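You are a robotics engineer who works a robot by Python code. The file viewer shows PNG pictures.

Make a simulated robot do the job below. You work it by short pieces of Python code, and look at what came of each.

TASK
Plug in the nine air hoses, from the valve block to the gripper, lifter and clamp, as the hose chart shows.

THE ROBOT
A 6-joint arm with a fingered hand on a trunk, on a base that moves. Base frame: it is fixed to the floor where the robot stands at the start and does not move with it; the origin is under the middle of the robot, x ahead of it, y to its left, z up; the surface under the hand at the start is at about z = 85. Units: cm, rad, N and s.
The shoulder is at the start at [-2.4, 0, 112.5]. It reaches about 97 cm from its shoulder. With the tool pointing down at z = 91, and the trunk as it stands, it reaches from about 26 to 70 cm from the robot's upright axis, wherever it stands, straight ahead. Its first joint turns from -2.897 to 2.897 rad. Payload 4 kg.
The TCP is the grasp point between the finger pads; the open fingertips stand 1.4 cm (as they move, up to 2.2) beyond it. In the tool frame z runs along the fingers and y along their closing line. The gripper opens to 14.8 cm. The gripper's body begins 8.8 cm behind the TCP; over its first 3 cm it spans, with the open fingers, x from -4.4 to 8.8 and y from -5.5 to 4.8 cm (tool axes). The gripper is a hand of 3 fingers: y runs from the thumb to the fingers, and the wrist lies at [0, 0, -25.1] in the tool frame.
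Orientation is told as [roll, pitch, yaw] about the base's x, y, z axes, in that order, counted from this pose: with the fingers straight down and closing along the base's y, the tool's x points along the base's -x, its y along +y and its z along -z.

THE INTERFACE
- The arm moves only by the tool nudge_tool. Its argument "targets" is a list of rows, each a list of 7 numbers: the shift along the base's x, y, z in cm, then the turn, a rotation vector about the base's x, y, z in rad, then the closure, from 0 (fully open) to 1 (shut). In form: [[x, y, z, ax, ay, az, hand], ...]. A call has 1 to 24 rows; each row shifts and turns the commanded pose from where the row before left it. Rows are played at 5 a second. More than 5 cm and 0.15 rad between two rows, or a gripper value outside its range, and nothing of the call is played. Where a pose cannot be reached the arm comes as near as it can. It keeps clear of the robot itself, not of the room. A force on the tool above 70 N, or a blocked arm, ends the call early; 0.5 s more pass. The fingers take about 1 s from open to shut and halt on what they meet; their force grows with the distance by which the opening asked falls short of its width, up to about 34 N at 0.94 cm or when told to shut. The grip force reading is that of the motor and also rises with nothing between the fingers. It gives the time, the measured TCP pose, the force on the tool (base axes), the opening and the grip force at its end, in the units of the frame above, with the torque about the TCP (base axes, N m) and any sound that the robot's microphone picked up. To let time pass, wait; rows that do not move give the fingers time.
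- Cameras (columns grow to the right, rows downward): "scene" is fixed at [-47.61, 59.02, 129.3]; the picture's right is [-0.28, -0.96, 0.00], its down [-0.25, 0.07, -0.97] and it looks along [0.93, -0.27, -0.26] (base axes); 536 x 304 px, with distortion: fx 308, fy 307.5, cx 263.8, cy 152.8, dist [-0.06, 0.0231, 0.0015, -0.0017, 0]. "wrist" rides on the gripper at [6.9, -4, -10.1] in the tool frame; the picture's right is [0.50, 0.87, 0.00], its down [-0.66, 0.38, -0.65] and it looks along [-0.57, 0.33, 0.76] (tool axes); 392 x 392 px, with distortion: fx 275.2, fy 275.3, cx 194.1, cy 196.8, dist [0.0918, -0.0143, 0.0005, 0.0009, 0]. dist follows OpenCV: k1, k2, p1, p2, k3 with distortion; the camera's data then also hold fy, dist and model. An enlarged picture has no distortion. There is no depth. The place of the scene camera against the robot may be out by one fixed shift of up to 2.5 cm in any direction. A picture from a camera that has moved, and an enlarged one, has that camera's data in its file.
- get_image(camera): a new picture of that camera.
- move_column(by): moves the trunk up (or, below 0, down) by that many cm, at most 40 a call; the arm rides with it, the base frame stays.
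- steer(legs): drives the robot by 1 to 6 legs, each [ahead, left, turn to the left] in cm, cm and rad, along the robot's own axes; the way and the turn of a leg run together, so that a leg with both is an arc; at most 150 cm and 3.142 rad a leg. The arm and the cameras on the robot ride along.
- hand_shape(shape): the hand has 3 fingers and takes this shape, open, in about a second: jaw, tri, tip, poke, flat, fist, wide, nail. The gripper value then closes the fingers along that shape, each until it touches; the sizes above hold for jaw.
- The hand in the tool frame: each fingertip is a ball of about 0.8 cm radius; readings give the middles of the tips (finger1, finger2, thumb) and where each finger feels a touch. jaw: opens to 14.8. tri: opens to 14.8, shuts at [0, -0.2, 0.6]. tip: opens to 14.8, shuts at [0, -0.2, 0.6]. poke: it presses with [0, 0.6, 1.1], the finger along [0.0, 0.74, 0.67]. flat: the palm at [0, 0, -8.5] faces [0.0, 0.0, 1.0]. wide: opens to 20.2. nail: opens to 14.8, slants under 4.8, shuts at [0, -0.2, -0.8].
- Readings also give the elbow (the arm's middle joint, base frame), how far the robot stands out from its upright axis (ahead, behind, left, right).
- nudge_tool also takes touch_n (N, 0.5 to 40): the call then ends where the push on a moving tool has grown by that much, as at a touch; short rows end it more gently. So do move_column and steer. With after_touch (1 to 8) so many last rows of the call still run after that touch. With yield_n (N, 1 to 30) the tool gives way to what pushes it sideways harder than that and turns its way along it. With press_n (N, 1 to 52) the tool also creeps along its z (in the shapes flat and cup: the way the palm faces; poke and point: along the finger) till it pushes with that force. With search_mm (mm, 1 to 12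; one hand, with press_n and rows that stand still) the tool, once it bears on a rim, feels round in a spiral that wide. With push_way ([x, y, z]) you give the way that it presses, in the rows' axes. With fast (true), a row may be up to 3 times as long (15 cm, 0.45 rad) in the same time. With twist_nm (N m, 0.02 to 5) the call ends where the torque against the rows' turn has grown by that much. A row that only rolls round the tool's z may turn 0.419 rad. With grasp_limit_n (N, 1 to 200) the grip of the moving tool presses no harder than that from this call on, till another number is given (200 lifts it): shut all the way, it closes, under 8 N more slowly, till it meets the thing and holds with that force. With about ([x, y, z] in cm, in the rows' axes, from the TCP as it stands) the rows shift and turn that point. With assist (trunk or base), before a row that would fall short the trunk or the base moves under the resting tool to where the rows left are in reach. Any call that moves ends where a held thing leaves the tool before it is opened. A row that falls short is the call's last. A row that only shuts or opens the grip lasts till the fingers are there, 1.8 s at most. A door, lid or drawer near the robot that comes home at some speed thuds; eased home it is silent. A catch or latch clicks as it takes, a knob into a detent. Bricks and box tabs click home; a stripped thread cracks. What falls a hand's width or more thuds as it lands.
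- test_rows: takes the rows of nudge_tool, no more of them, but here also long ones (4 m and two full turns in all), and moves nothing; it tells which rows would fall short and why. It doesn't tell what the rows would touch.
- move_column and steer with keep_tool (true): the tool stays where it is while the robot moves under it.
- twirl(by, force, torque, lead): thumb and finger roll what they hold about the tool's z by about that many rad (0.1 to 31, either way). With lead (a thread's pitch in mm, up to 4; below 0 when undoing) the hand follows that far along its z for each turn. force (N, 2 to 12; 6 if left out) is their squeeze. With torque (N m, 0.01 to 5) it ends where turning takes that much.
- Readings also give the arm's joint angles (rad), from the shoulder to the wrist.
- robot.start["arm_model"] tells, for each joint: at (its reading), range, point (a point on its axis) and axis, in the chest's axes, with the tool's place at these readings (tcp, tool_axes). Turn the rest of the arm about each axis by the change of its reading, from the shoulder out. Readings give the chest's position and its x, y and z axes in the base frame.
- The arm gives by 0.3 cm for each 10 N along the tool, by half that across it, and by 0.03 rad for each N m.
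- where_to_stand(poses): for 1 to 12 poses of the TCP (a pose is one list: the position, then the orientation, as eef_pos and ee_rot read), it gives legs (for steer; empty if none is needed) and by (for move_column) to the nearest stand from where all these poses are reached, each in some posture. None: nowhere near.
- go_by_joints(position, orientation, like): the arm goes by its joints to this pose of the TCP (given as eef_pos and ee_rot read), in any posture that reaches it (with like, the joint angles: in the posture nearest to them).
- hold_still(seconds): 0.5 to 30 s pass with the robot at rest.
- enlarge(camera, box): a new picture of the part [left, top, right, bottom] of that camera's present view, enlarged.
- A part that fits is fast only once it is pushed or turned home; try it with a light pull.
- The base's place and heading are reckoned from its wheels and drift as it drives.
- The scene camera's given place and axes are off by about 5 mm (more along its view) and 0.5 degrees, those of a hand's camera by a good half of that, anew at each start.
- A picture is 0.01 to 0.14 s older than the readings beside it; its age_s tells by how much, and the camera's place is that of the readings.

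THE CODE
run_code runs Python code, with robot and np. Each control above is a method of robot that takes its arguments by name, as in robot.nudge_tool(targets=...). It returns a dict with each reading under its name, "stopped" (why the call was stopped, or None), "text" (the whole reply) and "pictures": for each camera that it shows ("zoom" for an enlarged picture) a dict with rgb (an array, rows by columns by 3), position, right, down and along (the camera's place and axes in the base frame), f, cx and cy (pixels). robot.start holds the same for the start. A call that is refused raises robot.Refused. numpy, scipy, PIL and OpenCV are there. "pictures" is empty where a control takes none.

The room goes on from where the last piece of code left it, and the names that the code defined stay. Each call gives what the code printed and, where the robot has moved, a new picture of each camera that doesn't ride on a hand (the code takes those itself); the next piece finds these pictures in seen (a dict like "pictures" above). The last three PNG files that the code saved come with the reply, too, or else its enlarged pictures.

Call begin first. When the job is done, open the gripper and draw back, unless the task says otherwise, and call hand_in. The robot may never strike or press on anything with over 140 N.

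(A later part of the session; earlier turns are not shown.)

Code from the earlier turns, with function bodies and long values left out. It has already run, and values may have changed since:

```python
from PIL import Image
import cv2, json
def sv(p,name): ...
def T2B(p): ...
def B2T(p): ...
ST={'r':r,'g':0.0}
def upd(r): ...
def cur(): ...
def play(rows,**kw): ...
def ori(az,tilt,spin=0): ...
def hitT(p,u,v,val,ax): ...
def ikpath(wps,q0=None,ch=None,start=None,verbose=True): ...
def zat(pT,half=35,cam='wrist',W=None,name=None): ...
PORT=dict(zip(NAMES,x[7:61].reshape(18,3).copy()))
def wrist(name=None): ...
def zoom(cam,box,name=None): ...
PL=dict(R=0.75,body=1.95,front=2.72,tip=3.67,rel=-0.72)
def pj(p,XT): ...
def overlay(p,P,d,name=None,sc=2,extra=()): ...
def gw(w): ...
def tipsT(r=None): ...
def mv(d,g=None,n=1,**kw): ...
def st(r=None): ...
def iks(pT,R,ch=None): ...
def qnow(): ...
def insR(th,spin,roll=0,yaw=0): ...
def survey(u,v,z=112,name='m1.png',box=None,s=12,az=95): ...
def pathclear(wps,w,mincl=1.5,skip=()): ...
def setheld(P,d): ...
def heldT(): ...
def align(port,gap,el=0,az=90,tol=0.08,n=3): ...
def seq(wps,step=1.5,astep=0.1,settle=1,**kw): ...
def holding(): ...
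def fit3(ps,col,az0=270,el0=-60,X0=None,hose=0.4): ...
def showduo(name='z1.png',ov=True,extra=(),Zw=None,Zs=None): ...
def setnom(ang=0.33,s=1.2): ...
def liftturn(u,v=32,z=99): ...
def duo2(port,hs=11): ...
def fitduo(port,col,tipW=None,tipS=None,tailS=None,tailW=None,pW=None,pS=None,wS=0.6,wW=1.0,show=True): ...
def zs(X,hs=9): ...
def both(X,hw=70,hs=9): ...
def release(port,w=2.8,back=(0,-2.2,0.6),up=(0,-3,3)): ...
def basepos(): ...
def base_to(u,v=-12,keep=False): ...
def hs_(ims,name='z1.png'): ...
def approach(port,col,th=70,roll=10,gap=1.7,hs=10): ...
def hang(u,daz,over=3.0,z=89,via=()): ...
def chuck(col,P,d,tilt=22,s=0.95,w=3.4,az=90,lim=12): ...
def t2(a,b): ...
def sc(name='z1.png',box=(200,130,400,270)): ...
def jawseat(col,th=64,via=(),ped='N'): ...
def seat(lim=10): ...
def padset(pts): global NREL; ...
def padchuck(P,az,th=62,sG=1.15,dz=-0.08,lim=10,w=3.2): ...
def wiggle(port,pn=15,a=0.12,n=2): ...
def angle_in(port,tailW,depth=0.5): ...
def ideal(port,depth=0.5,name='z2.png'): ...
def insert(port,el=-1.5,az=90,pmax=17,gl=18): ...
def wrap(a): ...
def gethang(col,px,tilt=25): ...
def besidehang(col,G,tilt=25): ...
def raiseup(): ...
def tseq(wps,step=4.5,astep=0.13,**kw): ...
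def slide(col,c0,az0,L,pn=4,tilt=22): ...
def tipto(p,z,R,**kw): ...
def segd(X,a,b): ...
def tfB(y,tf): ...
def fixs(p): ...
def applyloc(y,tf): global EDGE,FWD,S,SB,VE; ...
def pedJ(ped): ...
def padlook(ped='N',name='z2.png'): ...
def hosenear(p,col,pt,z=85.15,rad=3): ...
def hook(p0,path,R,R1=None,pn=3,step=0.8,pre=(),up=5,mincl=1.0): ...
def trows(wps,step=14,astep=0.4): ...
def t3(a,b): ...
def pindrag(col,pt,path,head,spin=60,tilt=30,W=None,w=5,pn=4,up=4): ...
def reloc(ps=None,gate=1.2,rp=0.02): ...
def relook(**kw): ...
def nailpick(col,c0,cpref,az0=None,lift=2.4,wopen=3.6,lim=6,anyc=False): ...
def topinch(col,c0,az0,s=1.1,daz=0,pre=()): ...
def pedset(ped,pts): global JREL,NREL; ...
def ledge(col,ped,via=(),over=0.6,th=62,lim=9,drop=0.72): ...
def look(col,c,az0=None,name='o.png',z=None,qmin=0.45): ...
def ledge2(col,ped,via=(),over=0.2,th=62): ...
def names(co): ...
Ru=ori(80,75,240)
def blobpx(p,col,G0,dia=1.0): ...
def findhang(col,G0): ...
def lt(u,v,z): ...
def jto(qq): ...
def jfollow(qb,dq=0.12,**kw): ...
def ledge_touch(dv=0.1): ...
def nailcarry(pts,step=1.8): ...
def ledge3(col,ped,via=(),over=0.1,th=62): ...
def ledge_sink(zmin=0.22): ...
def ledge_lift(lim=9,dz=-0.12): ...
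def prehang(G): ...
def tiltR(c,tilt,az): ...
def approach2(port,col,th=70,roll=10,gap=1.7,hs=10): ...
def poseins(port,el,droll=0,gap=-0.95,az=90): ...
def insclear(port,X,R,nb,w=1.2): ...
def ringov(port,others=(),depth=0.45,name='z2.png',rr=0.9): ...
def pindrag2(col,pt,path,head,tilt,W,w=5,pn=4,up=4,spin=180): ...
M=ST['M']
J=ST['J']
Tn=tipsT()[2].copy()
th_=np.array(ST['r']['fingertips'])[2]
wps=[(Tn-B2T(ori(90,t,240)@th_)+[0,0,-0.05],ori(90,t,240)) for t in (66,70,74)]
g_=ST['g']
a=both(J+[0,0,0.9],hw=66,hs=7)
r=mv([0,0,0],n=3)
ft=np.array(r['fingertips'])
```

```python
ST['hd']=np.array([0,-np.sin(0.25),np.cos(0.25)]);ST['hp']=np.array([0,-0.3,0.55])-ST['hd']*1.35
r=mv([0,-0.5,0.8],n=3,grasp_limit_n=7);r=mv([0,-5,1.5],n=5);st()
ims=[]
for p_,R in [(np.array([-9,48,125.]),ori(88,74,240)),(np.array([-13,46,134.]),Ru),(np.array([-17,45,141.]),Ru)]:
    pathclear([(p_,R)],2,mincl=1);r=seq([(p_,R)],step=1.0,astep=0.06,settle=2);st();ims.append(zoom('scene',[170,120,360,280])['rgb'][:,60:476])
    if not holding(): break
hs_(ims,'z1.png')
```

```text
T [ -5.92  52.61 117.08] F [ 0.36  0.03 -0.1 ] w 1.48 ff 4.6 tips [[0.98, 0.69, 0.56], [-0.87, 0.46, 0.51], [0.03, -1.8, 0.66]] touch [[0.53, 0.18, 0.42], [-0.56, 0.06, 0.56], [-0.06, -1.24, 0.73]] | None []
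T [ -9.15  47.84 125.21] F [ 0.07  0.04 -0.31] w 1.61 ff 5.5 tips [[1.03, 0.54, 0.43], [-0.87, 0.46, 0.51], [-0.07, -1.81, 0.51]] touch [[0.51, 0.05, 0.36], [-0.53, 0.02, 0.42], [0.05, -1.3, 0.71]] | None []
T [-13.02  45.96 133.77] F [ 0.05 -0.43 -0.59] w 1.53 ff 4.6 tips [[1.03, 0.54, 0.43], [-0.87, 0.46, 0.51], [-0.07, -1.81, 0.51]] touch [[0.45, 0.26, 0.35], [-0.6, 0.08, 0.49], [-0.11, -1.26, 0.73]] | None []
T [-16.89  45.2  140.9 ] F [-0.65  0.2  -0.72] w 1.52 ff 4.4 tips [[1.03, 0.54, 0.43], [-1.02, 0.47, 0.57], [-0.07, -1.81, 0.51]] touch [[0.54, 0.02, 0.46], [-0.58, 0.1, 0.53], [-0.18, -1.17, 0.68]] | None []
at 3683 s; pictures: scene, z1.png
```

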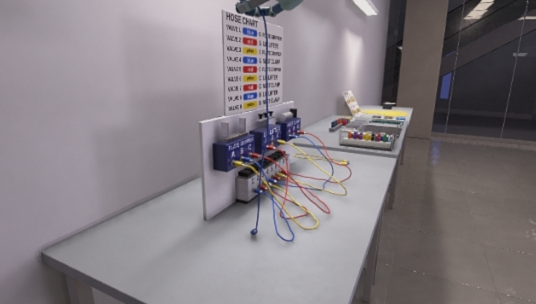

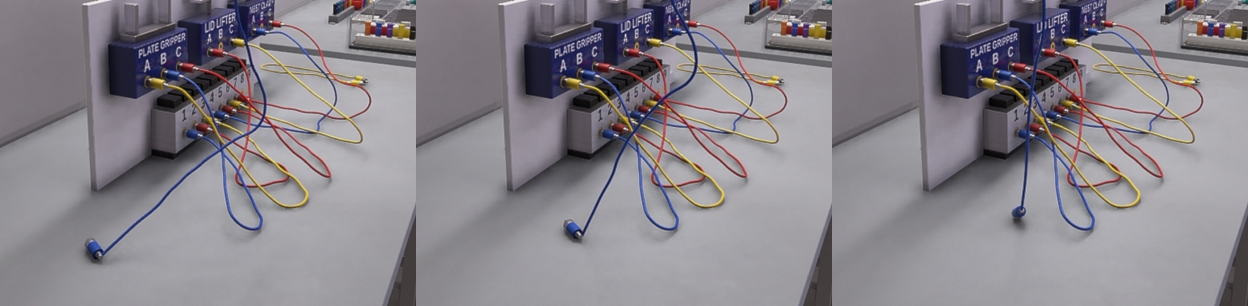

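```python
wps=[(np.array([-20,41,147.]),Ru),(np.array([-20,33,158.]),Ru)];print(ikpath(wps),pathclear(wps,2));r=seq(wps,step=0.9,settle=5);st();a=zoom('scene',[200,120,400,280])['rgb']
base_to(-50,-19,keep=True);st()
base_to(8,-19);st();r=upd(robot.hold_still(seconds=2));print(qnow());hs_([a,zoom('scene',[240,100,420,240])['rgb']],'z1.png')
```

```text
q [ 0.91 -0.03  0.    1.45  1.21  0.73  1.97] margin 1.03 err 0.000 minq6 0.67 elbow [-50.48  -5.41 147.66] wrist [-24.77  17.26 153.49]
  q [ 1.15 -0.06  0.    1.17  1.13  1.06  2.22] margin 0.79 err 0.000 minq6 0.67 elbow [-51.01  -6.36 147.86] wrist [-24.77   9.26 164.49]
(array([ 1.15, -0.06,  0.  ,  1.17,  1.13,  1.06,  2.22]), np.float64(0.7857893298608758), np.float64(1.3475803264136273e-05), np.float64(0.6713228777295516)) (21.42, 'chart', 'tip')
T [-19.84  32.99 158.21] F [-0.06 -0.26 -0.26] w 1.47 ff 6.5 tips [[0.95, 0.52, 0.39], [-1.0, 0.55, 0.46], [-0.07, -1.81, 0.51]] touch [[0.53, -0.01, 0.36], [-0.55, 0.09, 0.55], [-0.12, -1.22, 0.58]] | None []
base [-50.53 -19.07] 0.93 None
T [-19.63  32.99 158.35] F [-0.25  0.31 -0.3 ] w 1.59 ff 5.3 tips [[0.98, 0.62, 0.48], [-1.0, 0.55, 0.46], [-0.07, -1.81, 0.51]] touch [[0.5, 0.31, 0.45], [-0.43, 0.1, 0.49], [-0.02, -1.22, 0.6]] | None []
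base [  7.71 -18.8 ] 0.938 None
T [ 37.5   33.51 158.27] F [ 0.48  0.52 -0.9 ] w 1.35 ff 4.6 tips [[1.01, 0.66, 0.6], [-0.86, 0.59, 0.59], [0.03, -1.72, 0.54]] touch [[0.59, 0.17, 0.49], [-0.47, 0.22, 0.43], [0.0, -1.09, 0.78]] | None []
[0.89 0.08 0.   0.95 0.87 0.92 2.45]
at 3702 s; pictures: scene, z1.png
```

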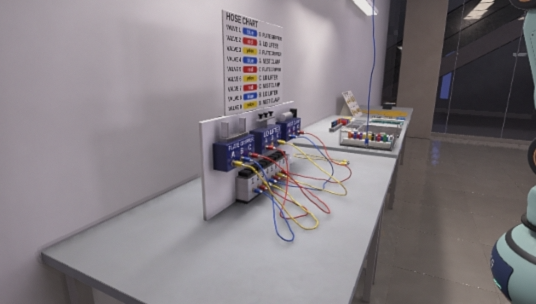

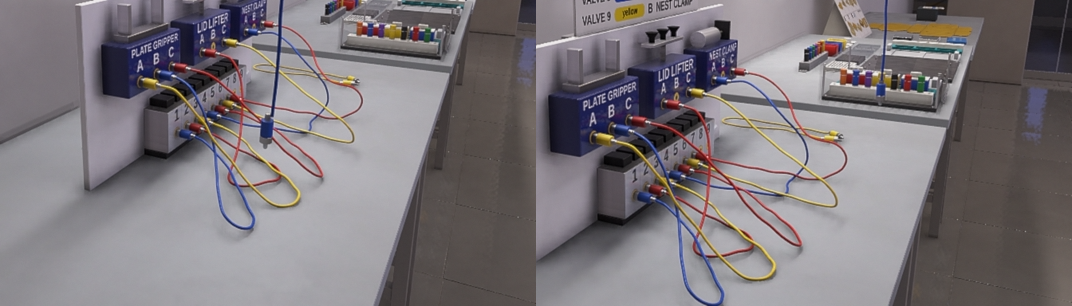

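```python
wps=[(np.array([58,29,152.]),Ru),(np.array([58,29,146.]),Ru)];r=tseq(wps,step=0.9,settle=8)
Rv=insR(76,240,-5)
wps=[(np.array([51,28,140.]),Ru),(np.array([41,25,129.]),Ru),(np.array([33,24,114.]),ori(85,68,240)),(np.array([29,25,101.]),insR(66,240,0)),(np.array([29,32,93.5]),insR(72,240,-5))]
print(ikpath(wps),pathclear(wps,1.5));r=tseq(wps,step=1.4,settle=2);st();sv(wrist(),'w.png');sc('s1.png',[240,120,420,260])
```

```text
q [1.13 0.14 0.   1.48 1.46 0.89 1.64] margin 1.03 err 0.000 minq6 0.89 elbow [ 15.55 -12.11 146.45] wrist [ 46.23   4.26 146.48]
  q [ 1.03 -0.07  0.    2.05  1.8   0.81  1.16] margin 0.52 err 0.000 minq6 0.81 elbow [  8.47 -15.52 148.  ] wrist [ 36.23   1.26 135.48]
  q [0.9  0.   0.   2.36 2.03 0.85 0.73] margin 0.21 err 0.000 minq6 0.81 elbow [ 10.53 -13.57 147.53] wrist [ 30.97   0.84 123.39]
  q [0.78 0.32 0.   2.45 2.29 1.03 0.3 ] margin 0.12 err 0.000 minq6 0.81 elbow [ 17.86  -5.35 143.28] wrist [ 29.     2.09 111.19]
  q [0.63 0.65 0.   2.27 2.55 1.22 0.05] margin 0.12 err 0.000 minq6 0.81 elbow [ 21.8    3.57 135.06] wrist [ 28.32   8.16 101.21]
(array([0.63, 0.65, 0.  , 2.27, 2.55, 1.22, 0.05]), np.float64(0.11971143451908617), np.float64(6.295358920222708e-05), np.float64(0.8118902313587699)) (22.42, 'valve', 'tip')
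T [29.   32.16 93.45] F [ 0.11  0.19 -0.48] w 1.55 ff 4.7 tips [[1.03, 0.65, 0.48], [-0.89, 0.49, 0.6], [0.0, -1.81, 0.56]] touch [[0.62, 0.1, 0.56], [-0.57, 0.09, 0.45], [0.12, -1.19, 0.55]] | None []
at 3725 s; pictures: scene, w.png, s1.png
```

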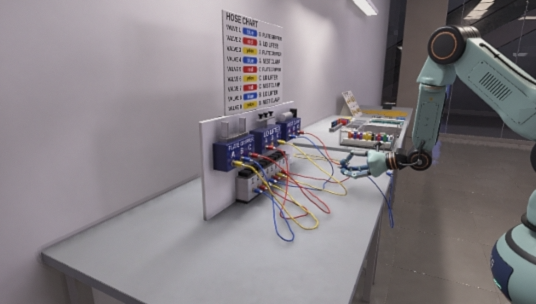

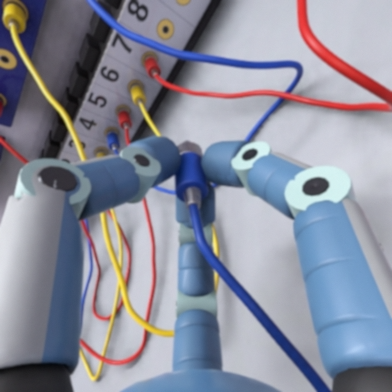

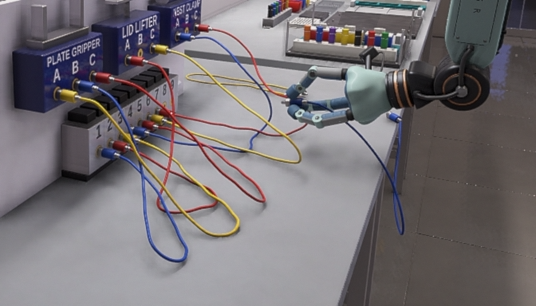

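```python
r=tseq([(np.array([28.8,41,92.]),Rv)],step=1.0,settle=2);st();a=wrist()['rgb']
r=tseq([(np.array([29.3,46.5,91.3]),Rv)],step=0.8,settle=2);st();relook();hs_([a,wrist()['rgb']],'z1.png');sc('s1.png',[240,120,400,240])
```

```text
T [28.72 40.85 91.91] F [-0.01 -0.13 -0.06] w 1.56 ff 4.6 tips [[1.06, 0.53, 0.5], [-0.89, 0.49, 0.6], [0.0, -1.81, 0.56]] touch [[0.61, 0.04, 0.49], [-0.45, 0.15, 0.53], [0.11, -1.18, 0.61]] | None []
T [29.39 46.42 91.41] F [-0.1  -0.11 -0.39] w 1.7 ff 4.7 tips [[1.01, 0.54, 0.44], [-0.93, 0.42, 0.47], [0.0, -1.81, 0.56]] touch [[0.56, 0.09, 0.48], [-0.37, 0.09, 0.35], [0.08, -1.25, 0.71]] | None []
reloc ['V8', 'V9'] of 2 shift [-1.54  0.41 -0.09] rot deg 0.12 rms 0.13
NOT applied
at 3729 s; pictures: scene, z1.png, s1.png
```

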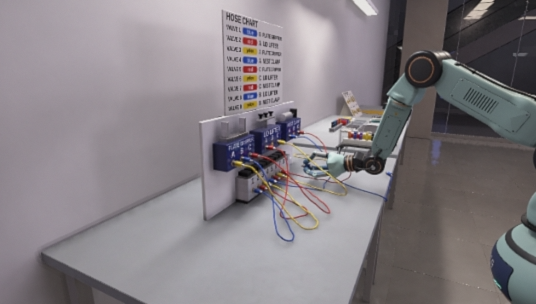

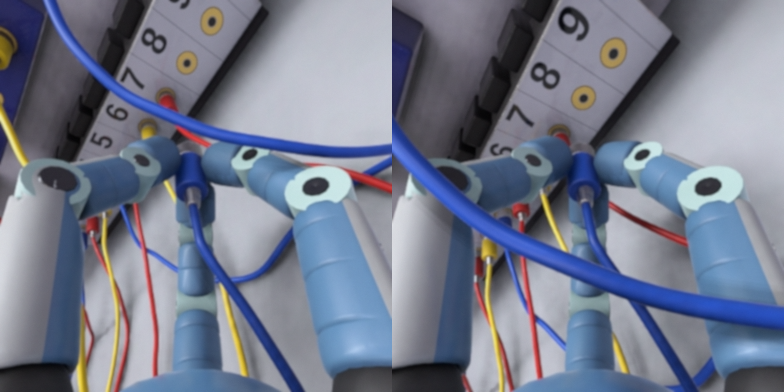

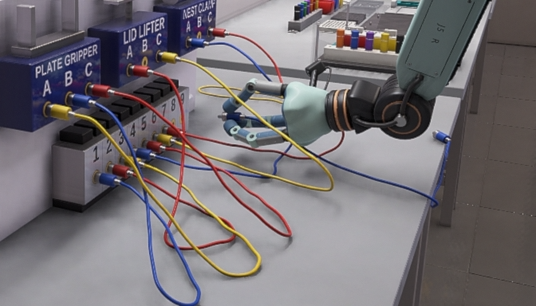

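```python
y,tf,n_=reloc();applyloc(y*[1,1,0,1],tf);print(PORT['V8'])
approach2('V8','blue',th=79,roll=-8,gap=1.6);print(qnow())
```

```text
reloc ['V8', 'V9'] of 2 shift [-1.54  0.42 -0.09] rot deg 0.13 rms 0.14
TH -38.80 V5 [18.64 56.64 89.12] edge 17.49
[29.43 56.63 89.17]
(2.8, 'valve', 'tip')
T [29.68 52.07 88.91] F [-0.04 -1.16  0.02] w 1.7 ff 5.0 tips [[1.01, 0.54, 0.44], [-0.84, 0.52, 0.53], [0.0, -1.81, 0.56]] touch [[0.66, 0.09, 0.48], [-0.44, 0.13, 0.39], [0.09, -1.25, 0.59]] | None []
[0.44 1.   0.   1.57 2.71 1.   0.11]
at 3731 s; pictures: scene, z2.png
```

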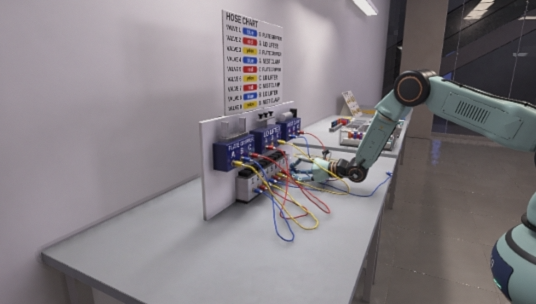

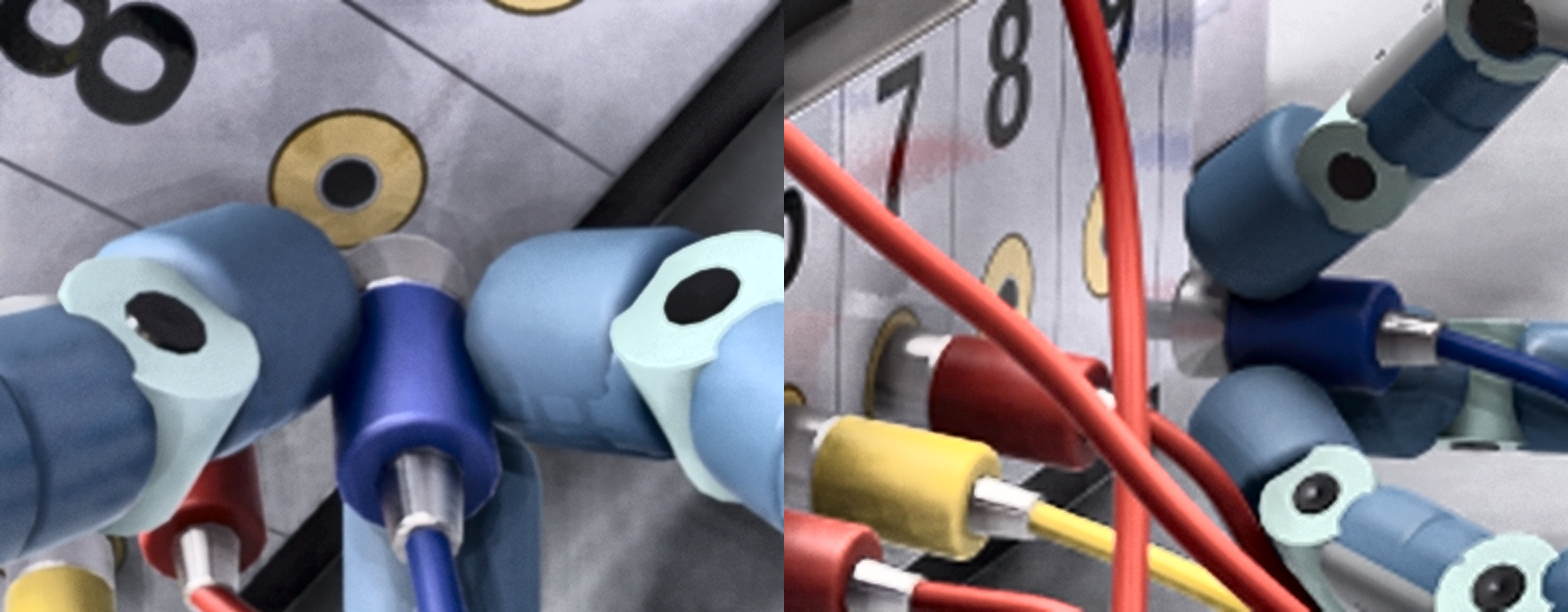

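```python
fitduo('V8','blue',tipS=(1120,316),tailS=(1441,341),tailW=(428,540),pW=(348,182),pS=(1005,293),wS=0.15,wW=0.8)
```

```text
tip-port [ 0.27 -1.6  -0.15] az 89.4 el -5.3 res [ 0.44  1.39  1.13 -0.28 -1.93 -1.36] offW [0.07 0.06 0.06] s [1.16 1.26 1.52] dist [1.39 1.2  1.41] tool d [-0.   -0.1   0.99]
at 3731 s; pictures: z2.png
```

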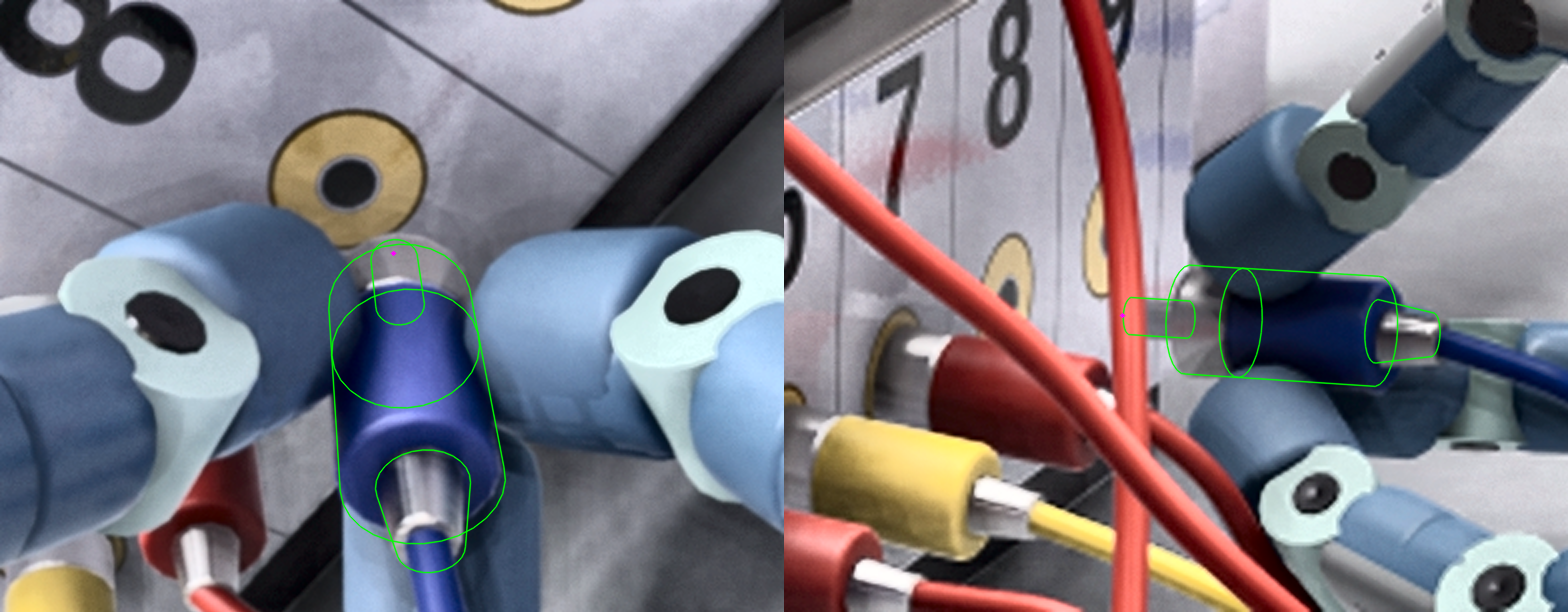

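```python
fitduo('V8','blue',tipS=(1124,317),tailS=(1443,341),tailW=(427,531),tipW=(398,246),pW=(348,182),pS=(1005,293),wS=0.0,wW=0.6)
```

```text
tip-port [ 0.36 -1.59 -0.17] az 88.7 el -6.0 res [ 0.24  1.1   0.42  2.04  0.45 -0.87 -2.31 -2.07] offW [0.07 0.06 0.06] s [1.18 1.26 1.49] dist [1.35 1.25 1.41] tool d [ 0.01 -0.09  1.  ]
at 3731 s; pictures: z2.png
```

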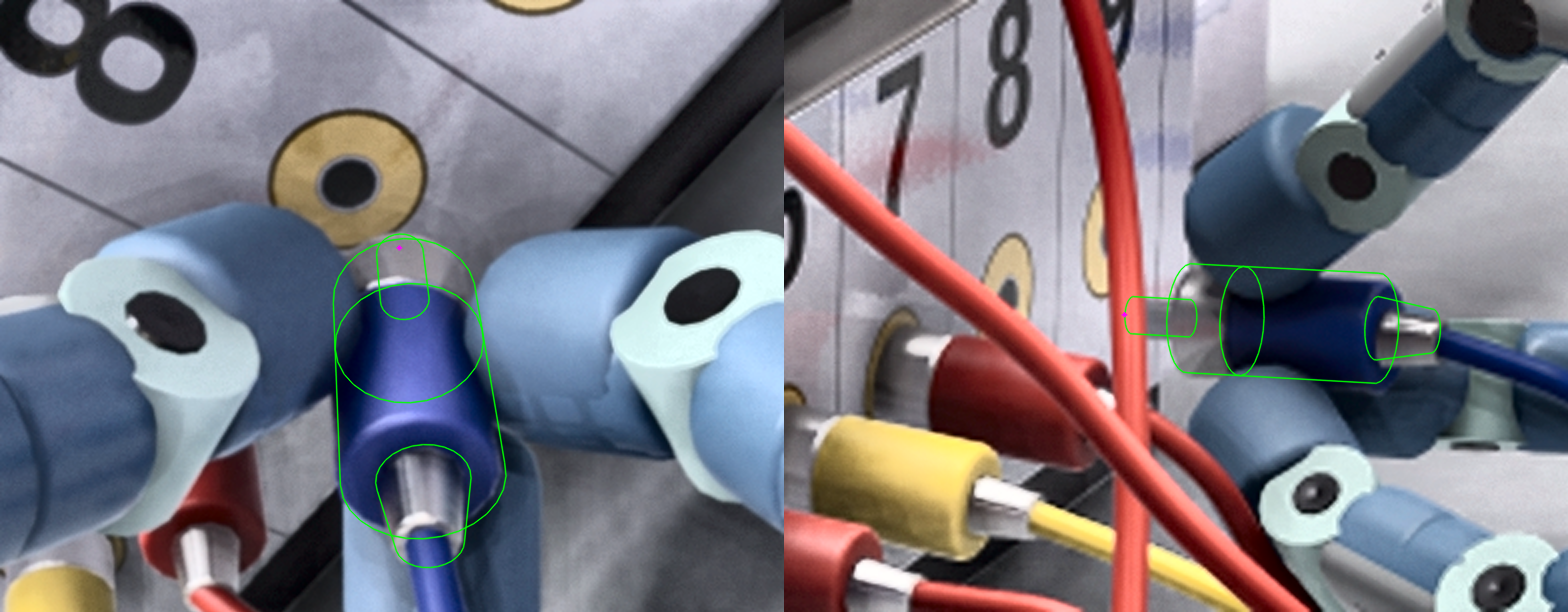

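```python
for el in (-1,-2.5):
    for dr in (0,8):
        X,R=poseins('V8',el,dr,gap=-1.0);print(el,dr,'tilt %.1f'%np.degrees(np.arccos(-B2T(R[:,2])[2])),insclear('V8',X,R,['V7'],w=1.0),iks(X,R)[:1])
```

```text
-1 0 tilt 84.0 table 0.44 pip | V7 0.70 dip [array([0.42, 1.08, 0.  , 1.45, 2.71, 1.05, 0.12])]
-1 8 tilt 84.0 table 0.53 palm | V7 0.30 dip [array([0.43, 1.08, 0.  , 1.44, 2.69, 1.05, 0.27])]
-2.5 0 tilt 82.5 table 0.62 pip | V7 0.62 dip [array([0.43, 1.07, 0.  , 1.46, 2.7 , 1.01, 0.13])]
-2.5 8 tilt 82.5 table 0.92 palm | V7 0.23 dip [array([0.43, 1.07, 0.  , 1.45, 2.68, 1.02, 0.28])]
at 3731 s; pictures: none, as the robot has not moved
```

```python
ok=insert('V8',el=-2.0,az=90);print(ok);st()
```

```text
tip-port [ 0.15 -0.5  -0.06] [-0.    1.   -0.03]
contact [-0.12  0.44  0.13] F [-0.   -4.53 -0.8 ] []
10 [-0.08  0.63 -0.  ] F [-0.26 -7.29 -0.3 ] w 1.52 [] None
14 [-0.03  0.91  0.02] F [ -0.7  -12.52   0.62] w 1.54 [] None
15 [-0.18  1.29 -0.01] F [ -1.29 -12.44   2.19] w 1.55 ['heard: snap'] None
True
T [29.23 54.96 88.85] F [ -1.29 -12.44   2.19] w 1.55 ff 18.3 tips [[0.53, 0.66, 0.38], [-0.73, 0.49, 0.4], [0.01, -1.59, 0.41]] touch [[0.36, 0.23, 0.4], [-0.35, 0.23, 0.37], [0.07, -1.06, 0.46]] | None ['heard: snap']
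at 3744 s; pictures: scene, z1.png
```

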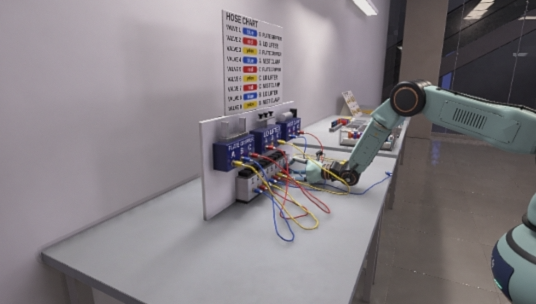

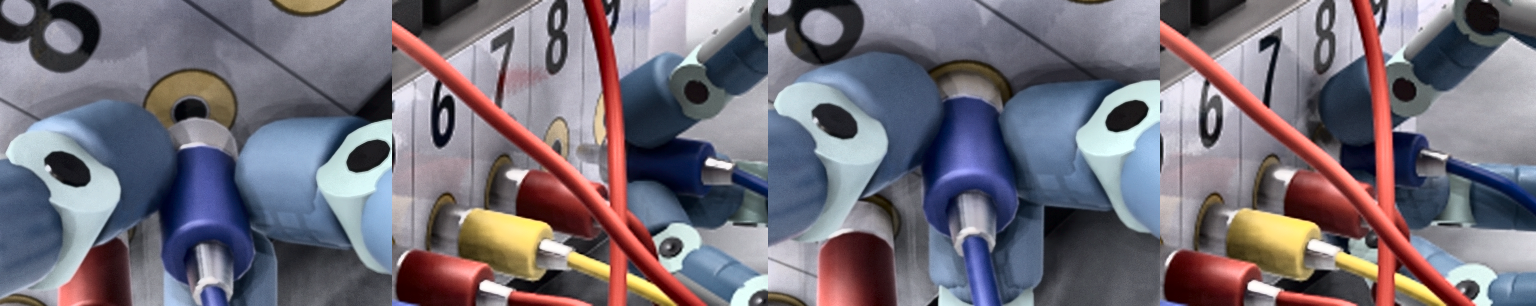

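```python
release('V8',w=2.7,back=(0.0,-3.0,0.35),up=(-0.3,-4,1.8));st()
wps=[(np.array([28,40,92.5]),insR(76,240,-5)),(np.array([28,28,94.]),insR(70,240,0)),(np.array([30,25,104.]),insR(60,240,10))];print(ikpath(wps,verbose=False));r=tseq(wps,step=1.2,astep=0.06,settle=1,touch_n=8);st();sc('s1.png',[240,120,420,290])
```

```text
pull [-1.23  2.99  2.23] [-0.12  1.31 -0.12]
T [29.32 54.87 88.93] F [ 0.96 -1.03  2.9 ] w 2.63 ff 0.1 tips [[1.92, 1.1, 0.61], [-1.93, 1.23, 0.61], [-0.07, -2.04, 0.58]] touch None | None []
T [29.   47.76 90.91] F [ 0.22  0.69 -0.1 ] w 2.58 ff 0.1 tips [[1.92, 1.1, 0.61], [-1.92, 1.15, 0.62], [-0.07, -2.04, 0.58]] touch None | None []
(array([0.84, 0.22, 0.  , 2.33, 1.95, 0.9 , 0.77]), np.float64(0.18040006323306645), np.float64(8.856609521306441e-05), np.float64(0.8992258902659556))
T [ 29.88  24.98 103.93] F [-0.4  -0.45  0.8 ] w 2.58 ff 0.1 tips [[1.92, 1.1, 0.61], [-1.92, 1.15, 0.62], [-0.07, -2.04, 0.58]] touch None | None []
at 3767 s; pictures: scene, z2.png, s1.png
```

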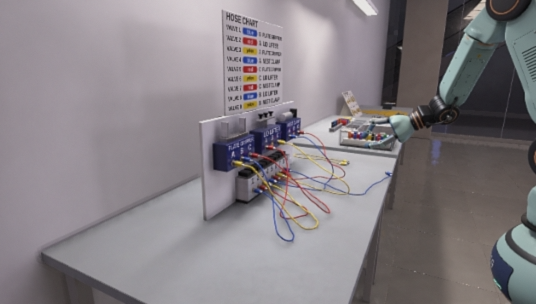

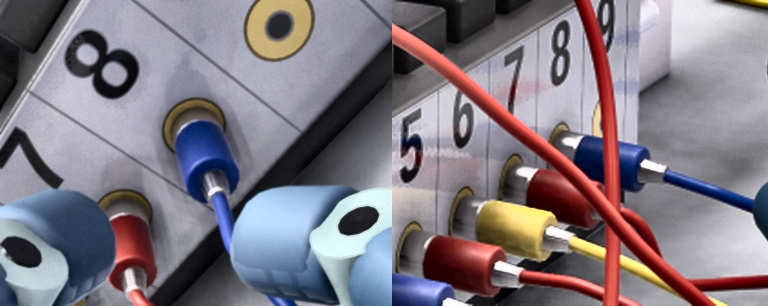

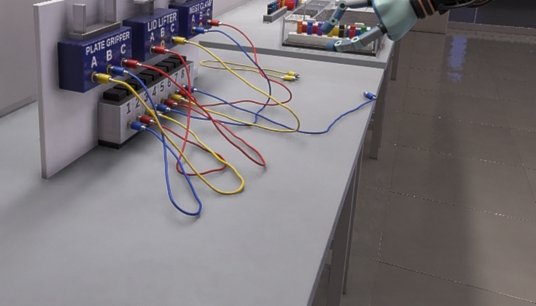

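```python
base_to(12,-20);survey(48,17,z=108,box=(15,75,8,50),az=80)
```

```text
base [ 12.28 -20.09] 0.937 None
blue [(54.07, 18.93)]
red []
yellow []
at 3771 s; pictures: scene, m1.png
```

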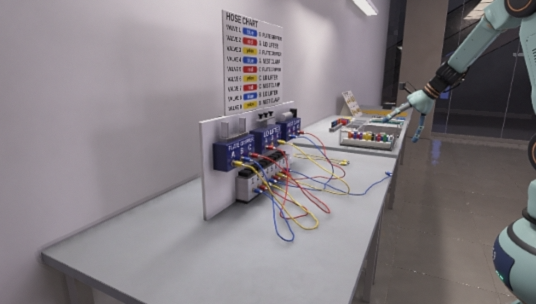

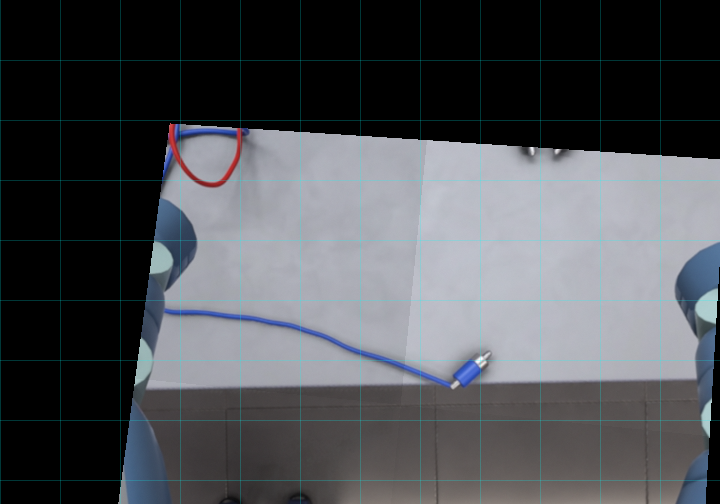

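```python
wps=[(np.array([52,18,102.]),ori(150,0,180)),(np.array([53,19,99.]),ori(235,0,180)),(np.array([54,19,97.]),ori(311,0,180))];print(ikpath(wps));pathclear(wps,8);r=tseq(wps,settle=0)
P,az,c=nailpick('blue',(54.1,18.9),313,az0=43);print(P,az,c)
hang(29,-90,via=[(47,20),(38,21)])
upd(robot.hold_still(seconds=10));sv(wrist(),'w.png');G=findhang('blue',[30,14.5,65])
```

```text
q [0.86 0.51 0.   1.43 0.12 1.11 0.19] margin 0.60 err 0.000 minq6 0.71 elbow [ 27.59  -3.59 139.17] wrist [ 52.01  18.   127.07]
  q [ 0.85  0.58  0.    1.4   0.13  1.07 -1.3 ] margin 0.60 err 0.000 minq6 0.71 elbow [ 28.99  -2.3  137.41] wrist [ 53.01  19.   124.07]
  q [ 0.86  0.62  0.    1.39  0.13  1.04 -2.64] margin 0.37 err 0.000 minq6 0.71 elbow [ 30.02  -1.76 136.29] wrist [ 54.01  19.   122.07]
(array([ 0.86,  0.62,  0.  ,  1.39,  0.13,  1.04, -2.64]), np.float64(0.36631097443673166), np.float64(2.5328521215962733e-05), np.float64(0.7133552526635906))
plug blue [53.22 18.41 85.68] az 41.5 q 0.84
STOPPED stopped in row 9: the force on the tool changed by as much as was asked; the commanded pose now lies on the row's line, as far along as the tool got
touch z [85.69 85.72 85.76] [None, None, [0.06, -2.59, 0.05]]
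T [54.28 19.25 87.04] F [-0.02 -0.14 -0.2 ] w 1.88 ff 4.3 tips [[1.2, 0.79, -1.08], [-1.4, 0.73, -0.97], [-0.02, -1.65, -1.02]] touch [[0.5, 0.72, -1.04], [-0.99, 0.48, -0.97], [-0.57, -1.36, -0.91]] | None []
[53.22 18.41 85.68] 41.544501633810626 311.5445016338106
G [23.31 14.85 64.6 ] [array([0.5, 0.6]), array([0.4, 0.3])]
at 3814 s; pictures: scene, z1.png, z2.png, w.png
```

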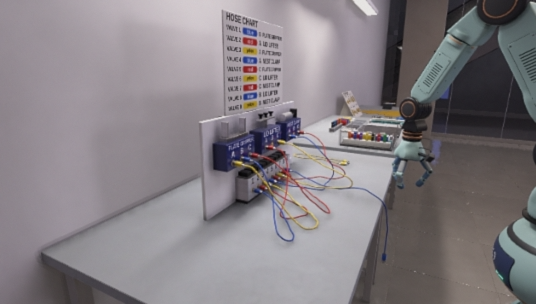

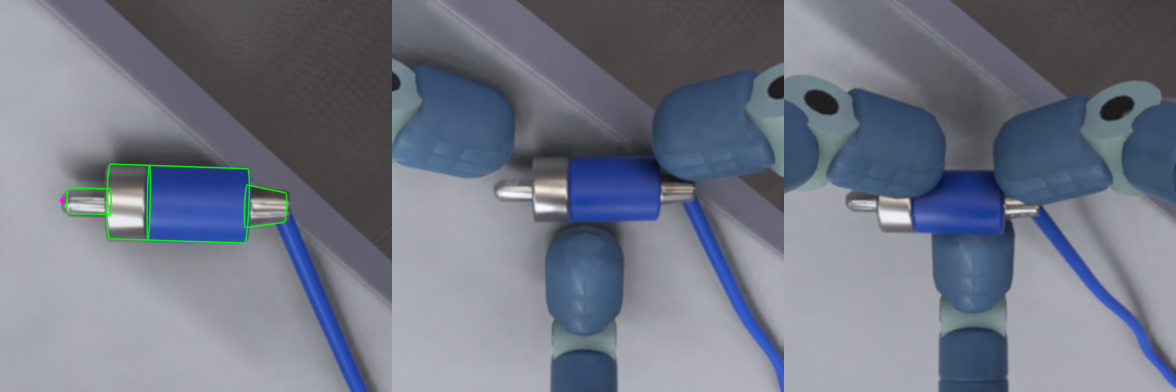

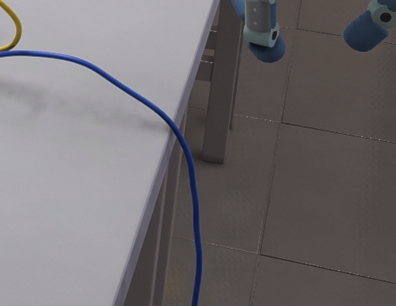

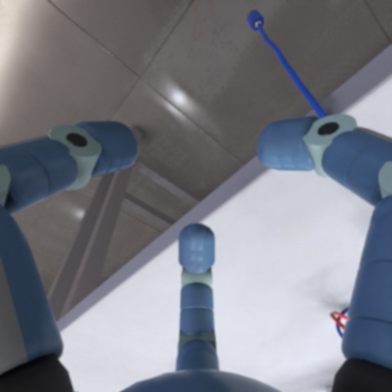

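```python
import inspect
prehang(G); P,d=besidehang('blue',G); print(P,d)
```

```text
base [ -2.69 -19.61] 0.932 None
(array([ 0.96,  0.36,  0.  ,  2.42,  1.61,  0.46, -2.44]), np.float64(0.14554523107140493), np.float64(1.1474004973789607e-05), np.float64(0.37827983109707397)) 111.33
T [23.24  8.02 65.54] F [ 0.13  0.11 -0.13] w 6.01 ff 0.0 tips [[3.26, 1.92, 0.59], [-3.26, 1.88, 0.61], [0.03, -3.78, 0.59]] touch None | None []
fit3 [23.41 14.88 66.08] az 213 el -89 [np.float32(0.95), np.float32(0.77)]
[23.41 14.88 66.08] [-0.02 -0.01 -1.  ]
at 3825 s; pictures: scene, z3.png
```

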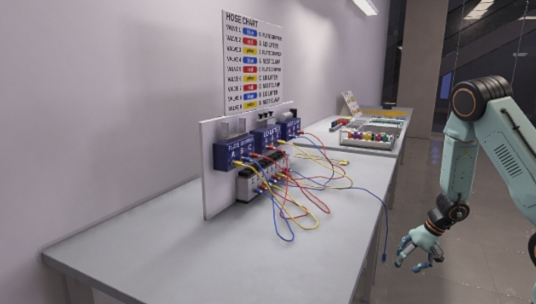

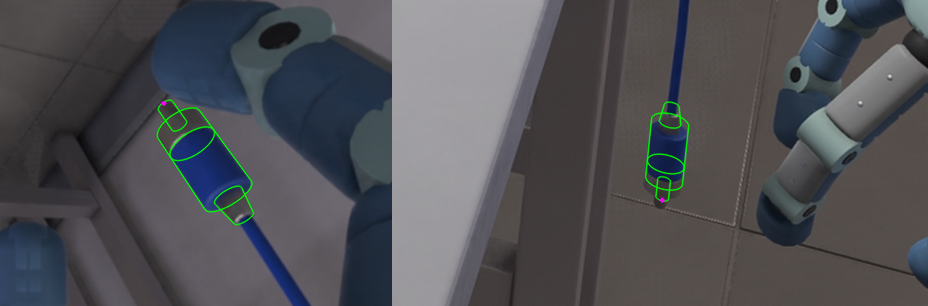

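```python
chuck('blue',P,d,tilt=25,lim=10)
```

```text
fit3 [23.34 14.87 66.11] az 200 el -88 [np.float32(0.94), np.float32(0.77)]
at [ 0.04  0.08 -0.03] None
T [23.44 14.11 65.6 ] F [-0.42  0.05 -0.4 ] w 1.39 ff 9.7 tips [[1.08, 0.55, 0.46], [-1.23, 0.65, 0.54], [0.07, -1.36, 0.46]] touch [[0.66, 0.42, 0.39], [-0.65, 0.41, 0.47], [0.0, -0.79, 0.58]] | None []
at 3834 s; pictures: scene, z1.png
```

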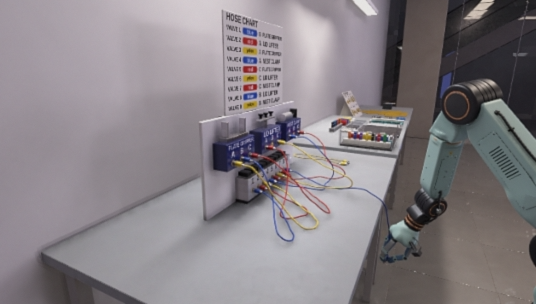

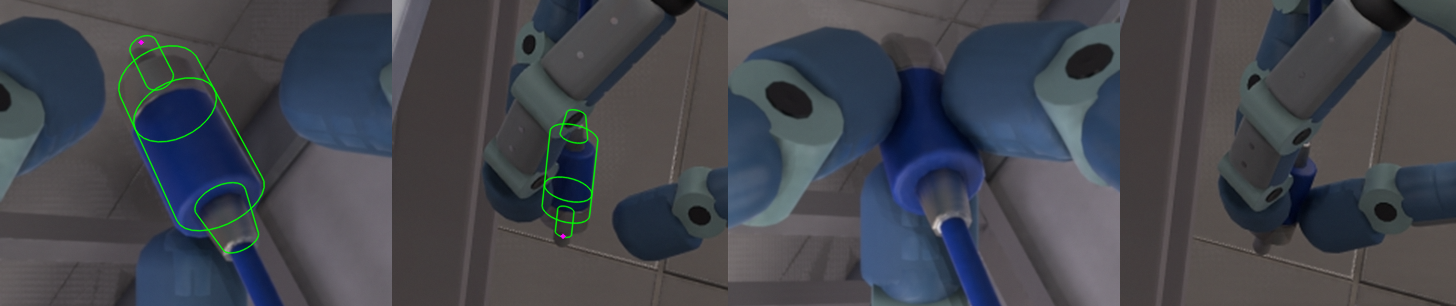

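```python
raiseup(); liftturn(20,30,101); print(basepos(),qnow())
sc('z1.png',[180,90,400,260])
```

```text
T [23.35 12.53 87.21] F [ 0.03 -1.    0.4 ] w 1.39 ff 10.2 tips [[1.08, 0.55, 0.46], [-1.23, 0.65, 0.54], [0.07, -1.36, 0.46]] touch [[0.7, 0.35, 0.37], [-0.76, 0.39, 0.49], [0.0, -0.78, 0.6]] | None []
T [ 20.03  29.99 101.07] F [-0.94  0.53 -0.9 ] w 1.39 ff 9.6 tips [[1.08, 0.55, 0.46], [-1.18, 0.66, 0.51], [-0.06, -1.18, 0.51]] touch [[0.66, 0.4, 0.53], [-0.63, 0.38, 0.54], [0.07, -0.7, 0.64]] | None []
[ -2.74 -19.61] [0.8  0.44 0.   1.96 1.51 0.96 0.8 ]
at 3844 s; pictures: scene, z1.png
```

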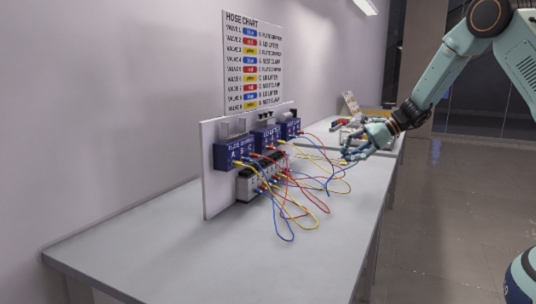

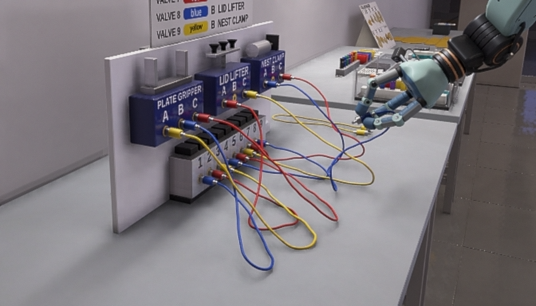

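```python
wps=[(np.array([19.5,38,102.5]),insR(72,240,5))];print(pathclear(wps,1.5));tseq(wps,settle=1);st()
base_to(0,-10,keep=True);st();print(basepos(),qnow(),holding())
W=wrist();sv(W,'z1.png') if False else Image.fromarray(cv2.resize(W['rgb'],None,fx=2,fy=2)).save('z1.png')
```

```text
(16.76, 'L', 'tip')
T [ 19.44  38.07 102.53] F [0.25 0.33 0.  ] w 1.39 ff 10.0 tips [[1.08, 0.55, 0.46], [-1.18, 0.66, 0.51], [-0.06, -1.18, 0.51]] touch [[0.75, 0.4, 0.46], [-0.62, 0.41, 0.57], [0.01, -0.71, 0.66]] | None []
base [  0.11 -10.15] 0.933 None
T [ 19.36  38.21 102.52] F [ 0.14 -0.02 -0.3 ] w 1.27 ff 10.1 tips [[1.18, 0.63, 0.56], [-1.18, 0.66, 0.51], [-0.06, -1.18, 0.51]] touch [[0.67, 0.31, 0.44], [-0.64, 0.54, 0.54], [0.0, -0.66, 0.63]] | None []
[  0.11 -10.15] [0.68 0.36 0.   2.38 2.39 1.11 0.36] True
at 3849 s; pictures: scene, z1.png
```

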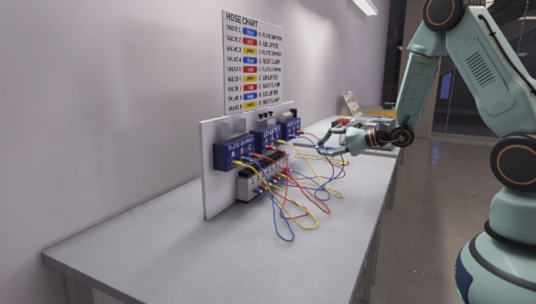

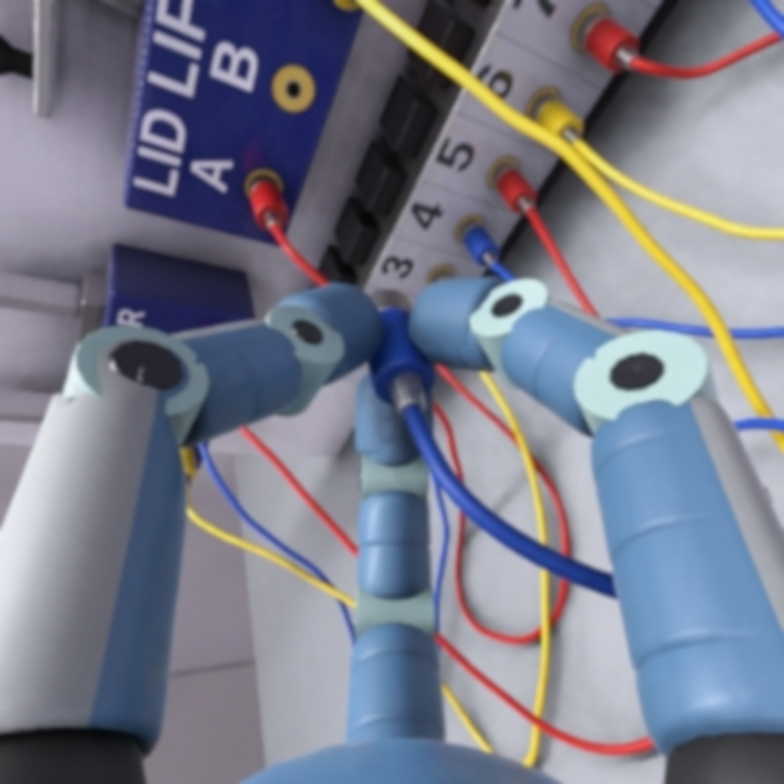

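```python
X=hitT(W,146.5,44,PORT['LB'][1],1);print(X,PORT['LB'],pj(W,PORT['LB']))
y,tf,n_=reloc();print(y,n_)
Z=zat(B2T(cur()[0]),66);Z2=zs(B2T(cur()[0]),14);hs_([Z['rgb'],Z2['rgb']])
```

```text
[ 18.57  56.61 101.45] [ 18.58  56.61 101.5 ] [[145.96  43.64]]
reloc ['LB'] of 1 shift [ 0.04 -0.18 -0.01] rot deg 0.01 rms 0.00
[ 0.04 -0.18 -0.01  0.  ] 1
at 3849 s; pictures: z1.png
```

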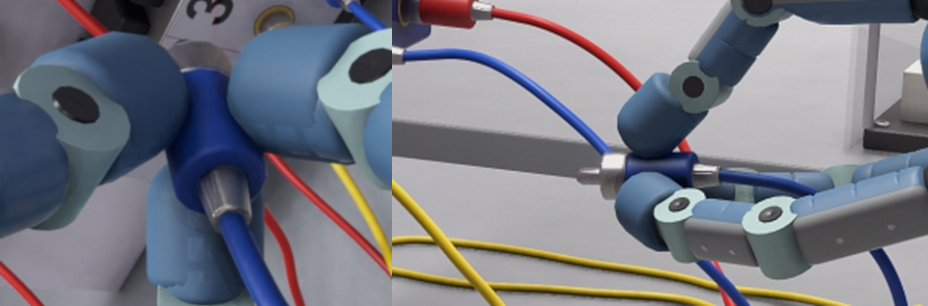

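```python
print(PL)
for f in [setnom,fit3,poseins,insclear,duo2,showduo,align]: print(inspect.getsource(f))
P0,d0=heldT();print(P0,d0)
P,d,qs=fit3([Z,Z2],'blue',az0=90,el0=-5,X0=P0+d0);print((tipsT()-P)@d)
hs_([overlay(Z,P,d,sc=1),overlay(Z2,P,d,sc=1)])
```

```text
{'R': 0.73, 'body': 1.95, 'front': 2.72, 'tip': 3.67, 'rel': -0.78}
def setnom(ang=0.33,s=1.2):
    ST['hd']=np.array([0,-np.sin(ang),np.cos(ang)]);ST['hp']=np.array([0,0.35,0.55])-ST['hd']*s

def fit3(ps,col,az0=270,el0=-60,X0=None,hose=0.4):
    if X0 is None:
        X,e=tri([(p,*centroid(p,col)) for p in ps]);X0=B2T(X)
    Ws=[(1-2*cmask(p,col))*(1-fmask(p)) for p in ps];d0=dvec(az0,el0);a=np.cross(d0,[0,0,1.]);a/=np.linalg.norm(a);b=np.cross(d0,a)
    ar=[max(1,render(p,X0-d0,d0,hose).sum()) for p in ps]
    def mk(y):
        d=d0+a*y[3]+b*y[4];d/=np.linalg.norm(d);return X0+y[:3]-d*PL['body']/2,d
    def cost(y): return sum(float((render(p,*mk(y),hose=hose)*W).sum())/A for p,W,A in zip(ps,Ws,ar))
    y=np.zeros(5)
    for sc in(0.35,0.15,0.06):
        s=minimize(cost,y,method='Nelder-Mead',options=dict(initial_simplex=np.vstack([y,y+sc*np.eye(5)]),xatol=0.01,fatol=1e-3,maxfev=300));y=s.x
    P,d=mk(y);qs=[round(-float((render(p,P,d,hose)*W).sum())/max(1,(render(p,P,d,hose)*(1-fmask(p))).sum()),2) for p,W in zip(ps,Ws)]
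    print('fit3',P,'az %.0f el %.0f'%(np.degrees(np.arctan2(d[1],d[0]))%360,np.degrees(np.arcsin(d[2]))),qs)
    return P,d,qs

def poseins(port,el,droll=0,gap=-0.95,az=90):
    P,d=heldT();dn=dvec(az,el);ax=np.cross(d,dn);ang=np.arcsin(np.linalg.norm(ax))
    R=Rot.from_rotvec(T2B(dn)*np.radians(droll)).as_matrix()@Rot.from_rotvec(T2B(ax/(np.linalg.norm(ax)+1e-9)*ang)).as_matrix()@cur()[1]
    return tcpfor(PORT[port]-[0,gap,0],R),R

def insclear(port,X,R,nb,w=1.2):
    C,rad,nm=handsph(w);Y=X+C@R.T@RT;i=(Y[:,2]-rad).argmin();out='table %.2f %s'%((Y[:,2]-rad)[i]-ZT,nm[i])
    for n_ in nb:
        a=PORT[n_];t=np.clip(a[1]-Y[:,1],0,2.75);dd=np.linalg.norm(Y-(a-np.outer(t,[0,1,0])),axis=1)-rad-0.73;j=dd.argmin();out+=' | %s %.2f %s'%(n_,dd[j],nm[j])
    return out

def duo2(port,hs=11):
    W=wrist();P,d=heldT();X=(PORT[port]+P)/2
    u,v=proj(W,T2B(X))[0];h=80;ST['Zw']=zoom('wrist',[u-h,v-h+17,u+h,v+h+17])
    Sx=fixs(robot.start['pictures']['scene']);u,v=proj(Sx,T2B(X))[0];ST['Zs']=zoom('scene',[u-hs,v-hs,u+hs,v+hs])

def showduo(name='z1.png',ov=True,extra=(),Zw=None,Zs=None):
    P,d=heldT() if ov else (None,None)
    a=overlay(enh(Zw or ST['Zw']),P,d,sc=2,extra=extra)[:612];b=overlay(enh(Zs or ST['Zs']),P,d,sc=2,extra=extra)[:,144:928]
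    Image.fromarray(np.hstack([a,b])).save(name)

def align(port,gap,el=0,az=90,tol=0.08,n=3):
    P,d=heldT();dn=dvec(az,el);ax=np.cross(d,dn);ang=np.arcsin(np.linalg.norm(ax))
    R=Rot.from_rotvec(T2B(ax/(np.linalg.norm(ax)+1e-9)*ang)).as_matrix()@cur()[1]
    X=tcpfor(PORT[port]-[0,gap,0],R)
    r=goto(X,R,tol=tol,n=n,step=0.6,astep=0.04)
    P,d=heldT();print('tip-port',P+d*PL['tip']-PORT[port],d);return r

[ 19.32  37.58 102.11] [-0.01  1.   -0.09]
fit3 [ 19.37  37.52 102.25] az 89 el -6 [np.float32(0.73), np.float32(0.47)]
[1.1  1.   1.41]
at 3849 s; pictures: z1.png
```

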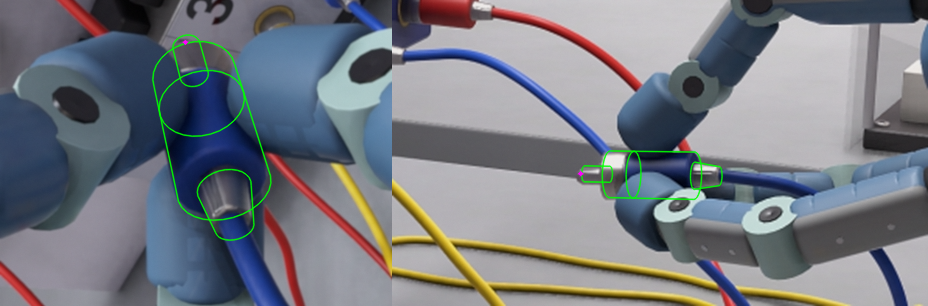

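```python
setheld(P,d);approach('LB','blue',th=78,roll=3)
X,R=poseins('LB',0);print(insclear('LB',X,R,['LA','LC']))
sc('z1.png',[220,100,340,200])
```

```text
(2.99, 'L', 'tip')
T [ 18.63  51.71 101.91] F [ 0.15  0.44 -0.16] w 1.38 ff 10.5 tips [[1.09, 0.74, 0.52], [-1.18, 0.66, 0.51], [-0.06, -1.18, 0.51]] touch [[0.68, 0.43, 0.54], [-0.6, 0.38, 0.46], [-0.01, -0.69, 0.61]] | None []
table 14.15 pip | LA 0.85 dip | LC 1.05 dip
at 3851 s; pictures: scene, z2.png, z1.png
```

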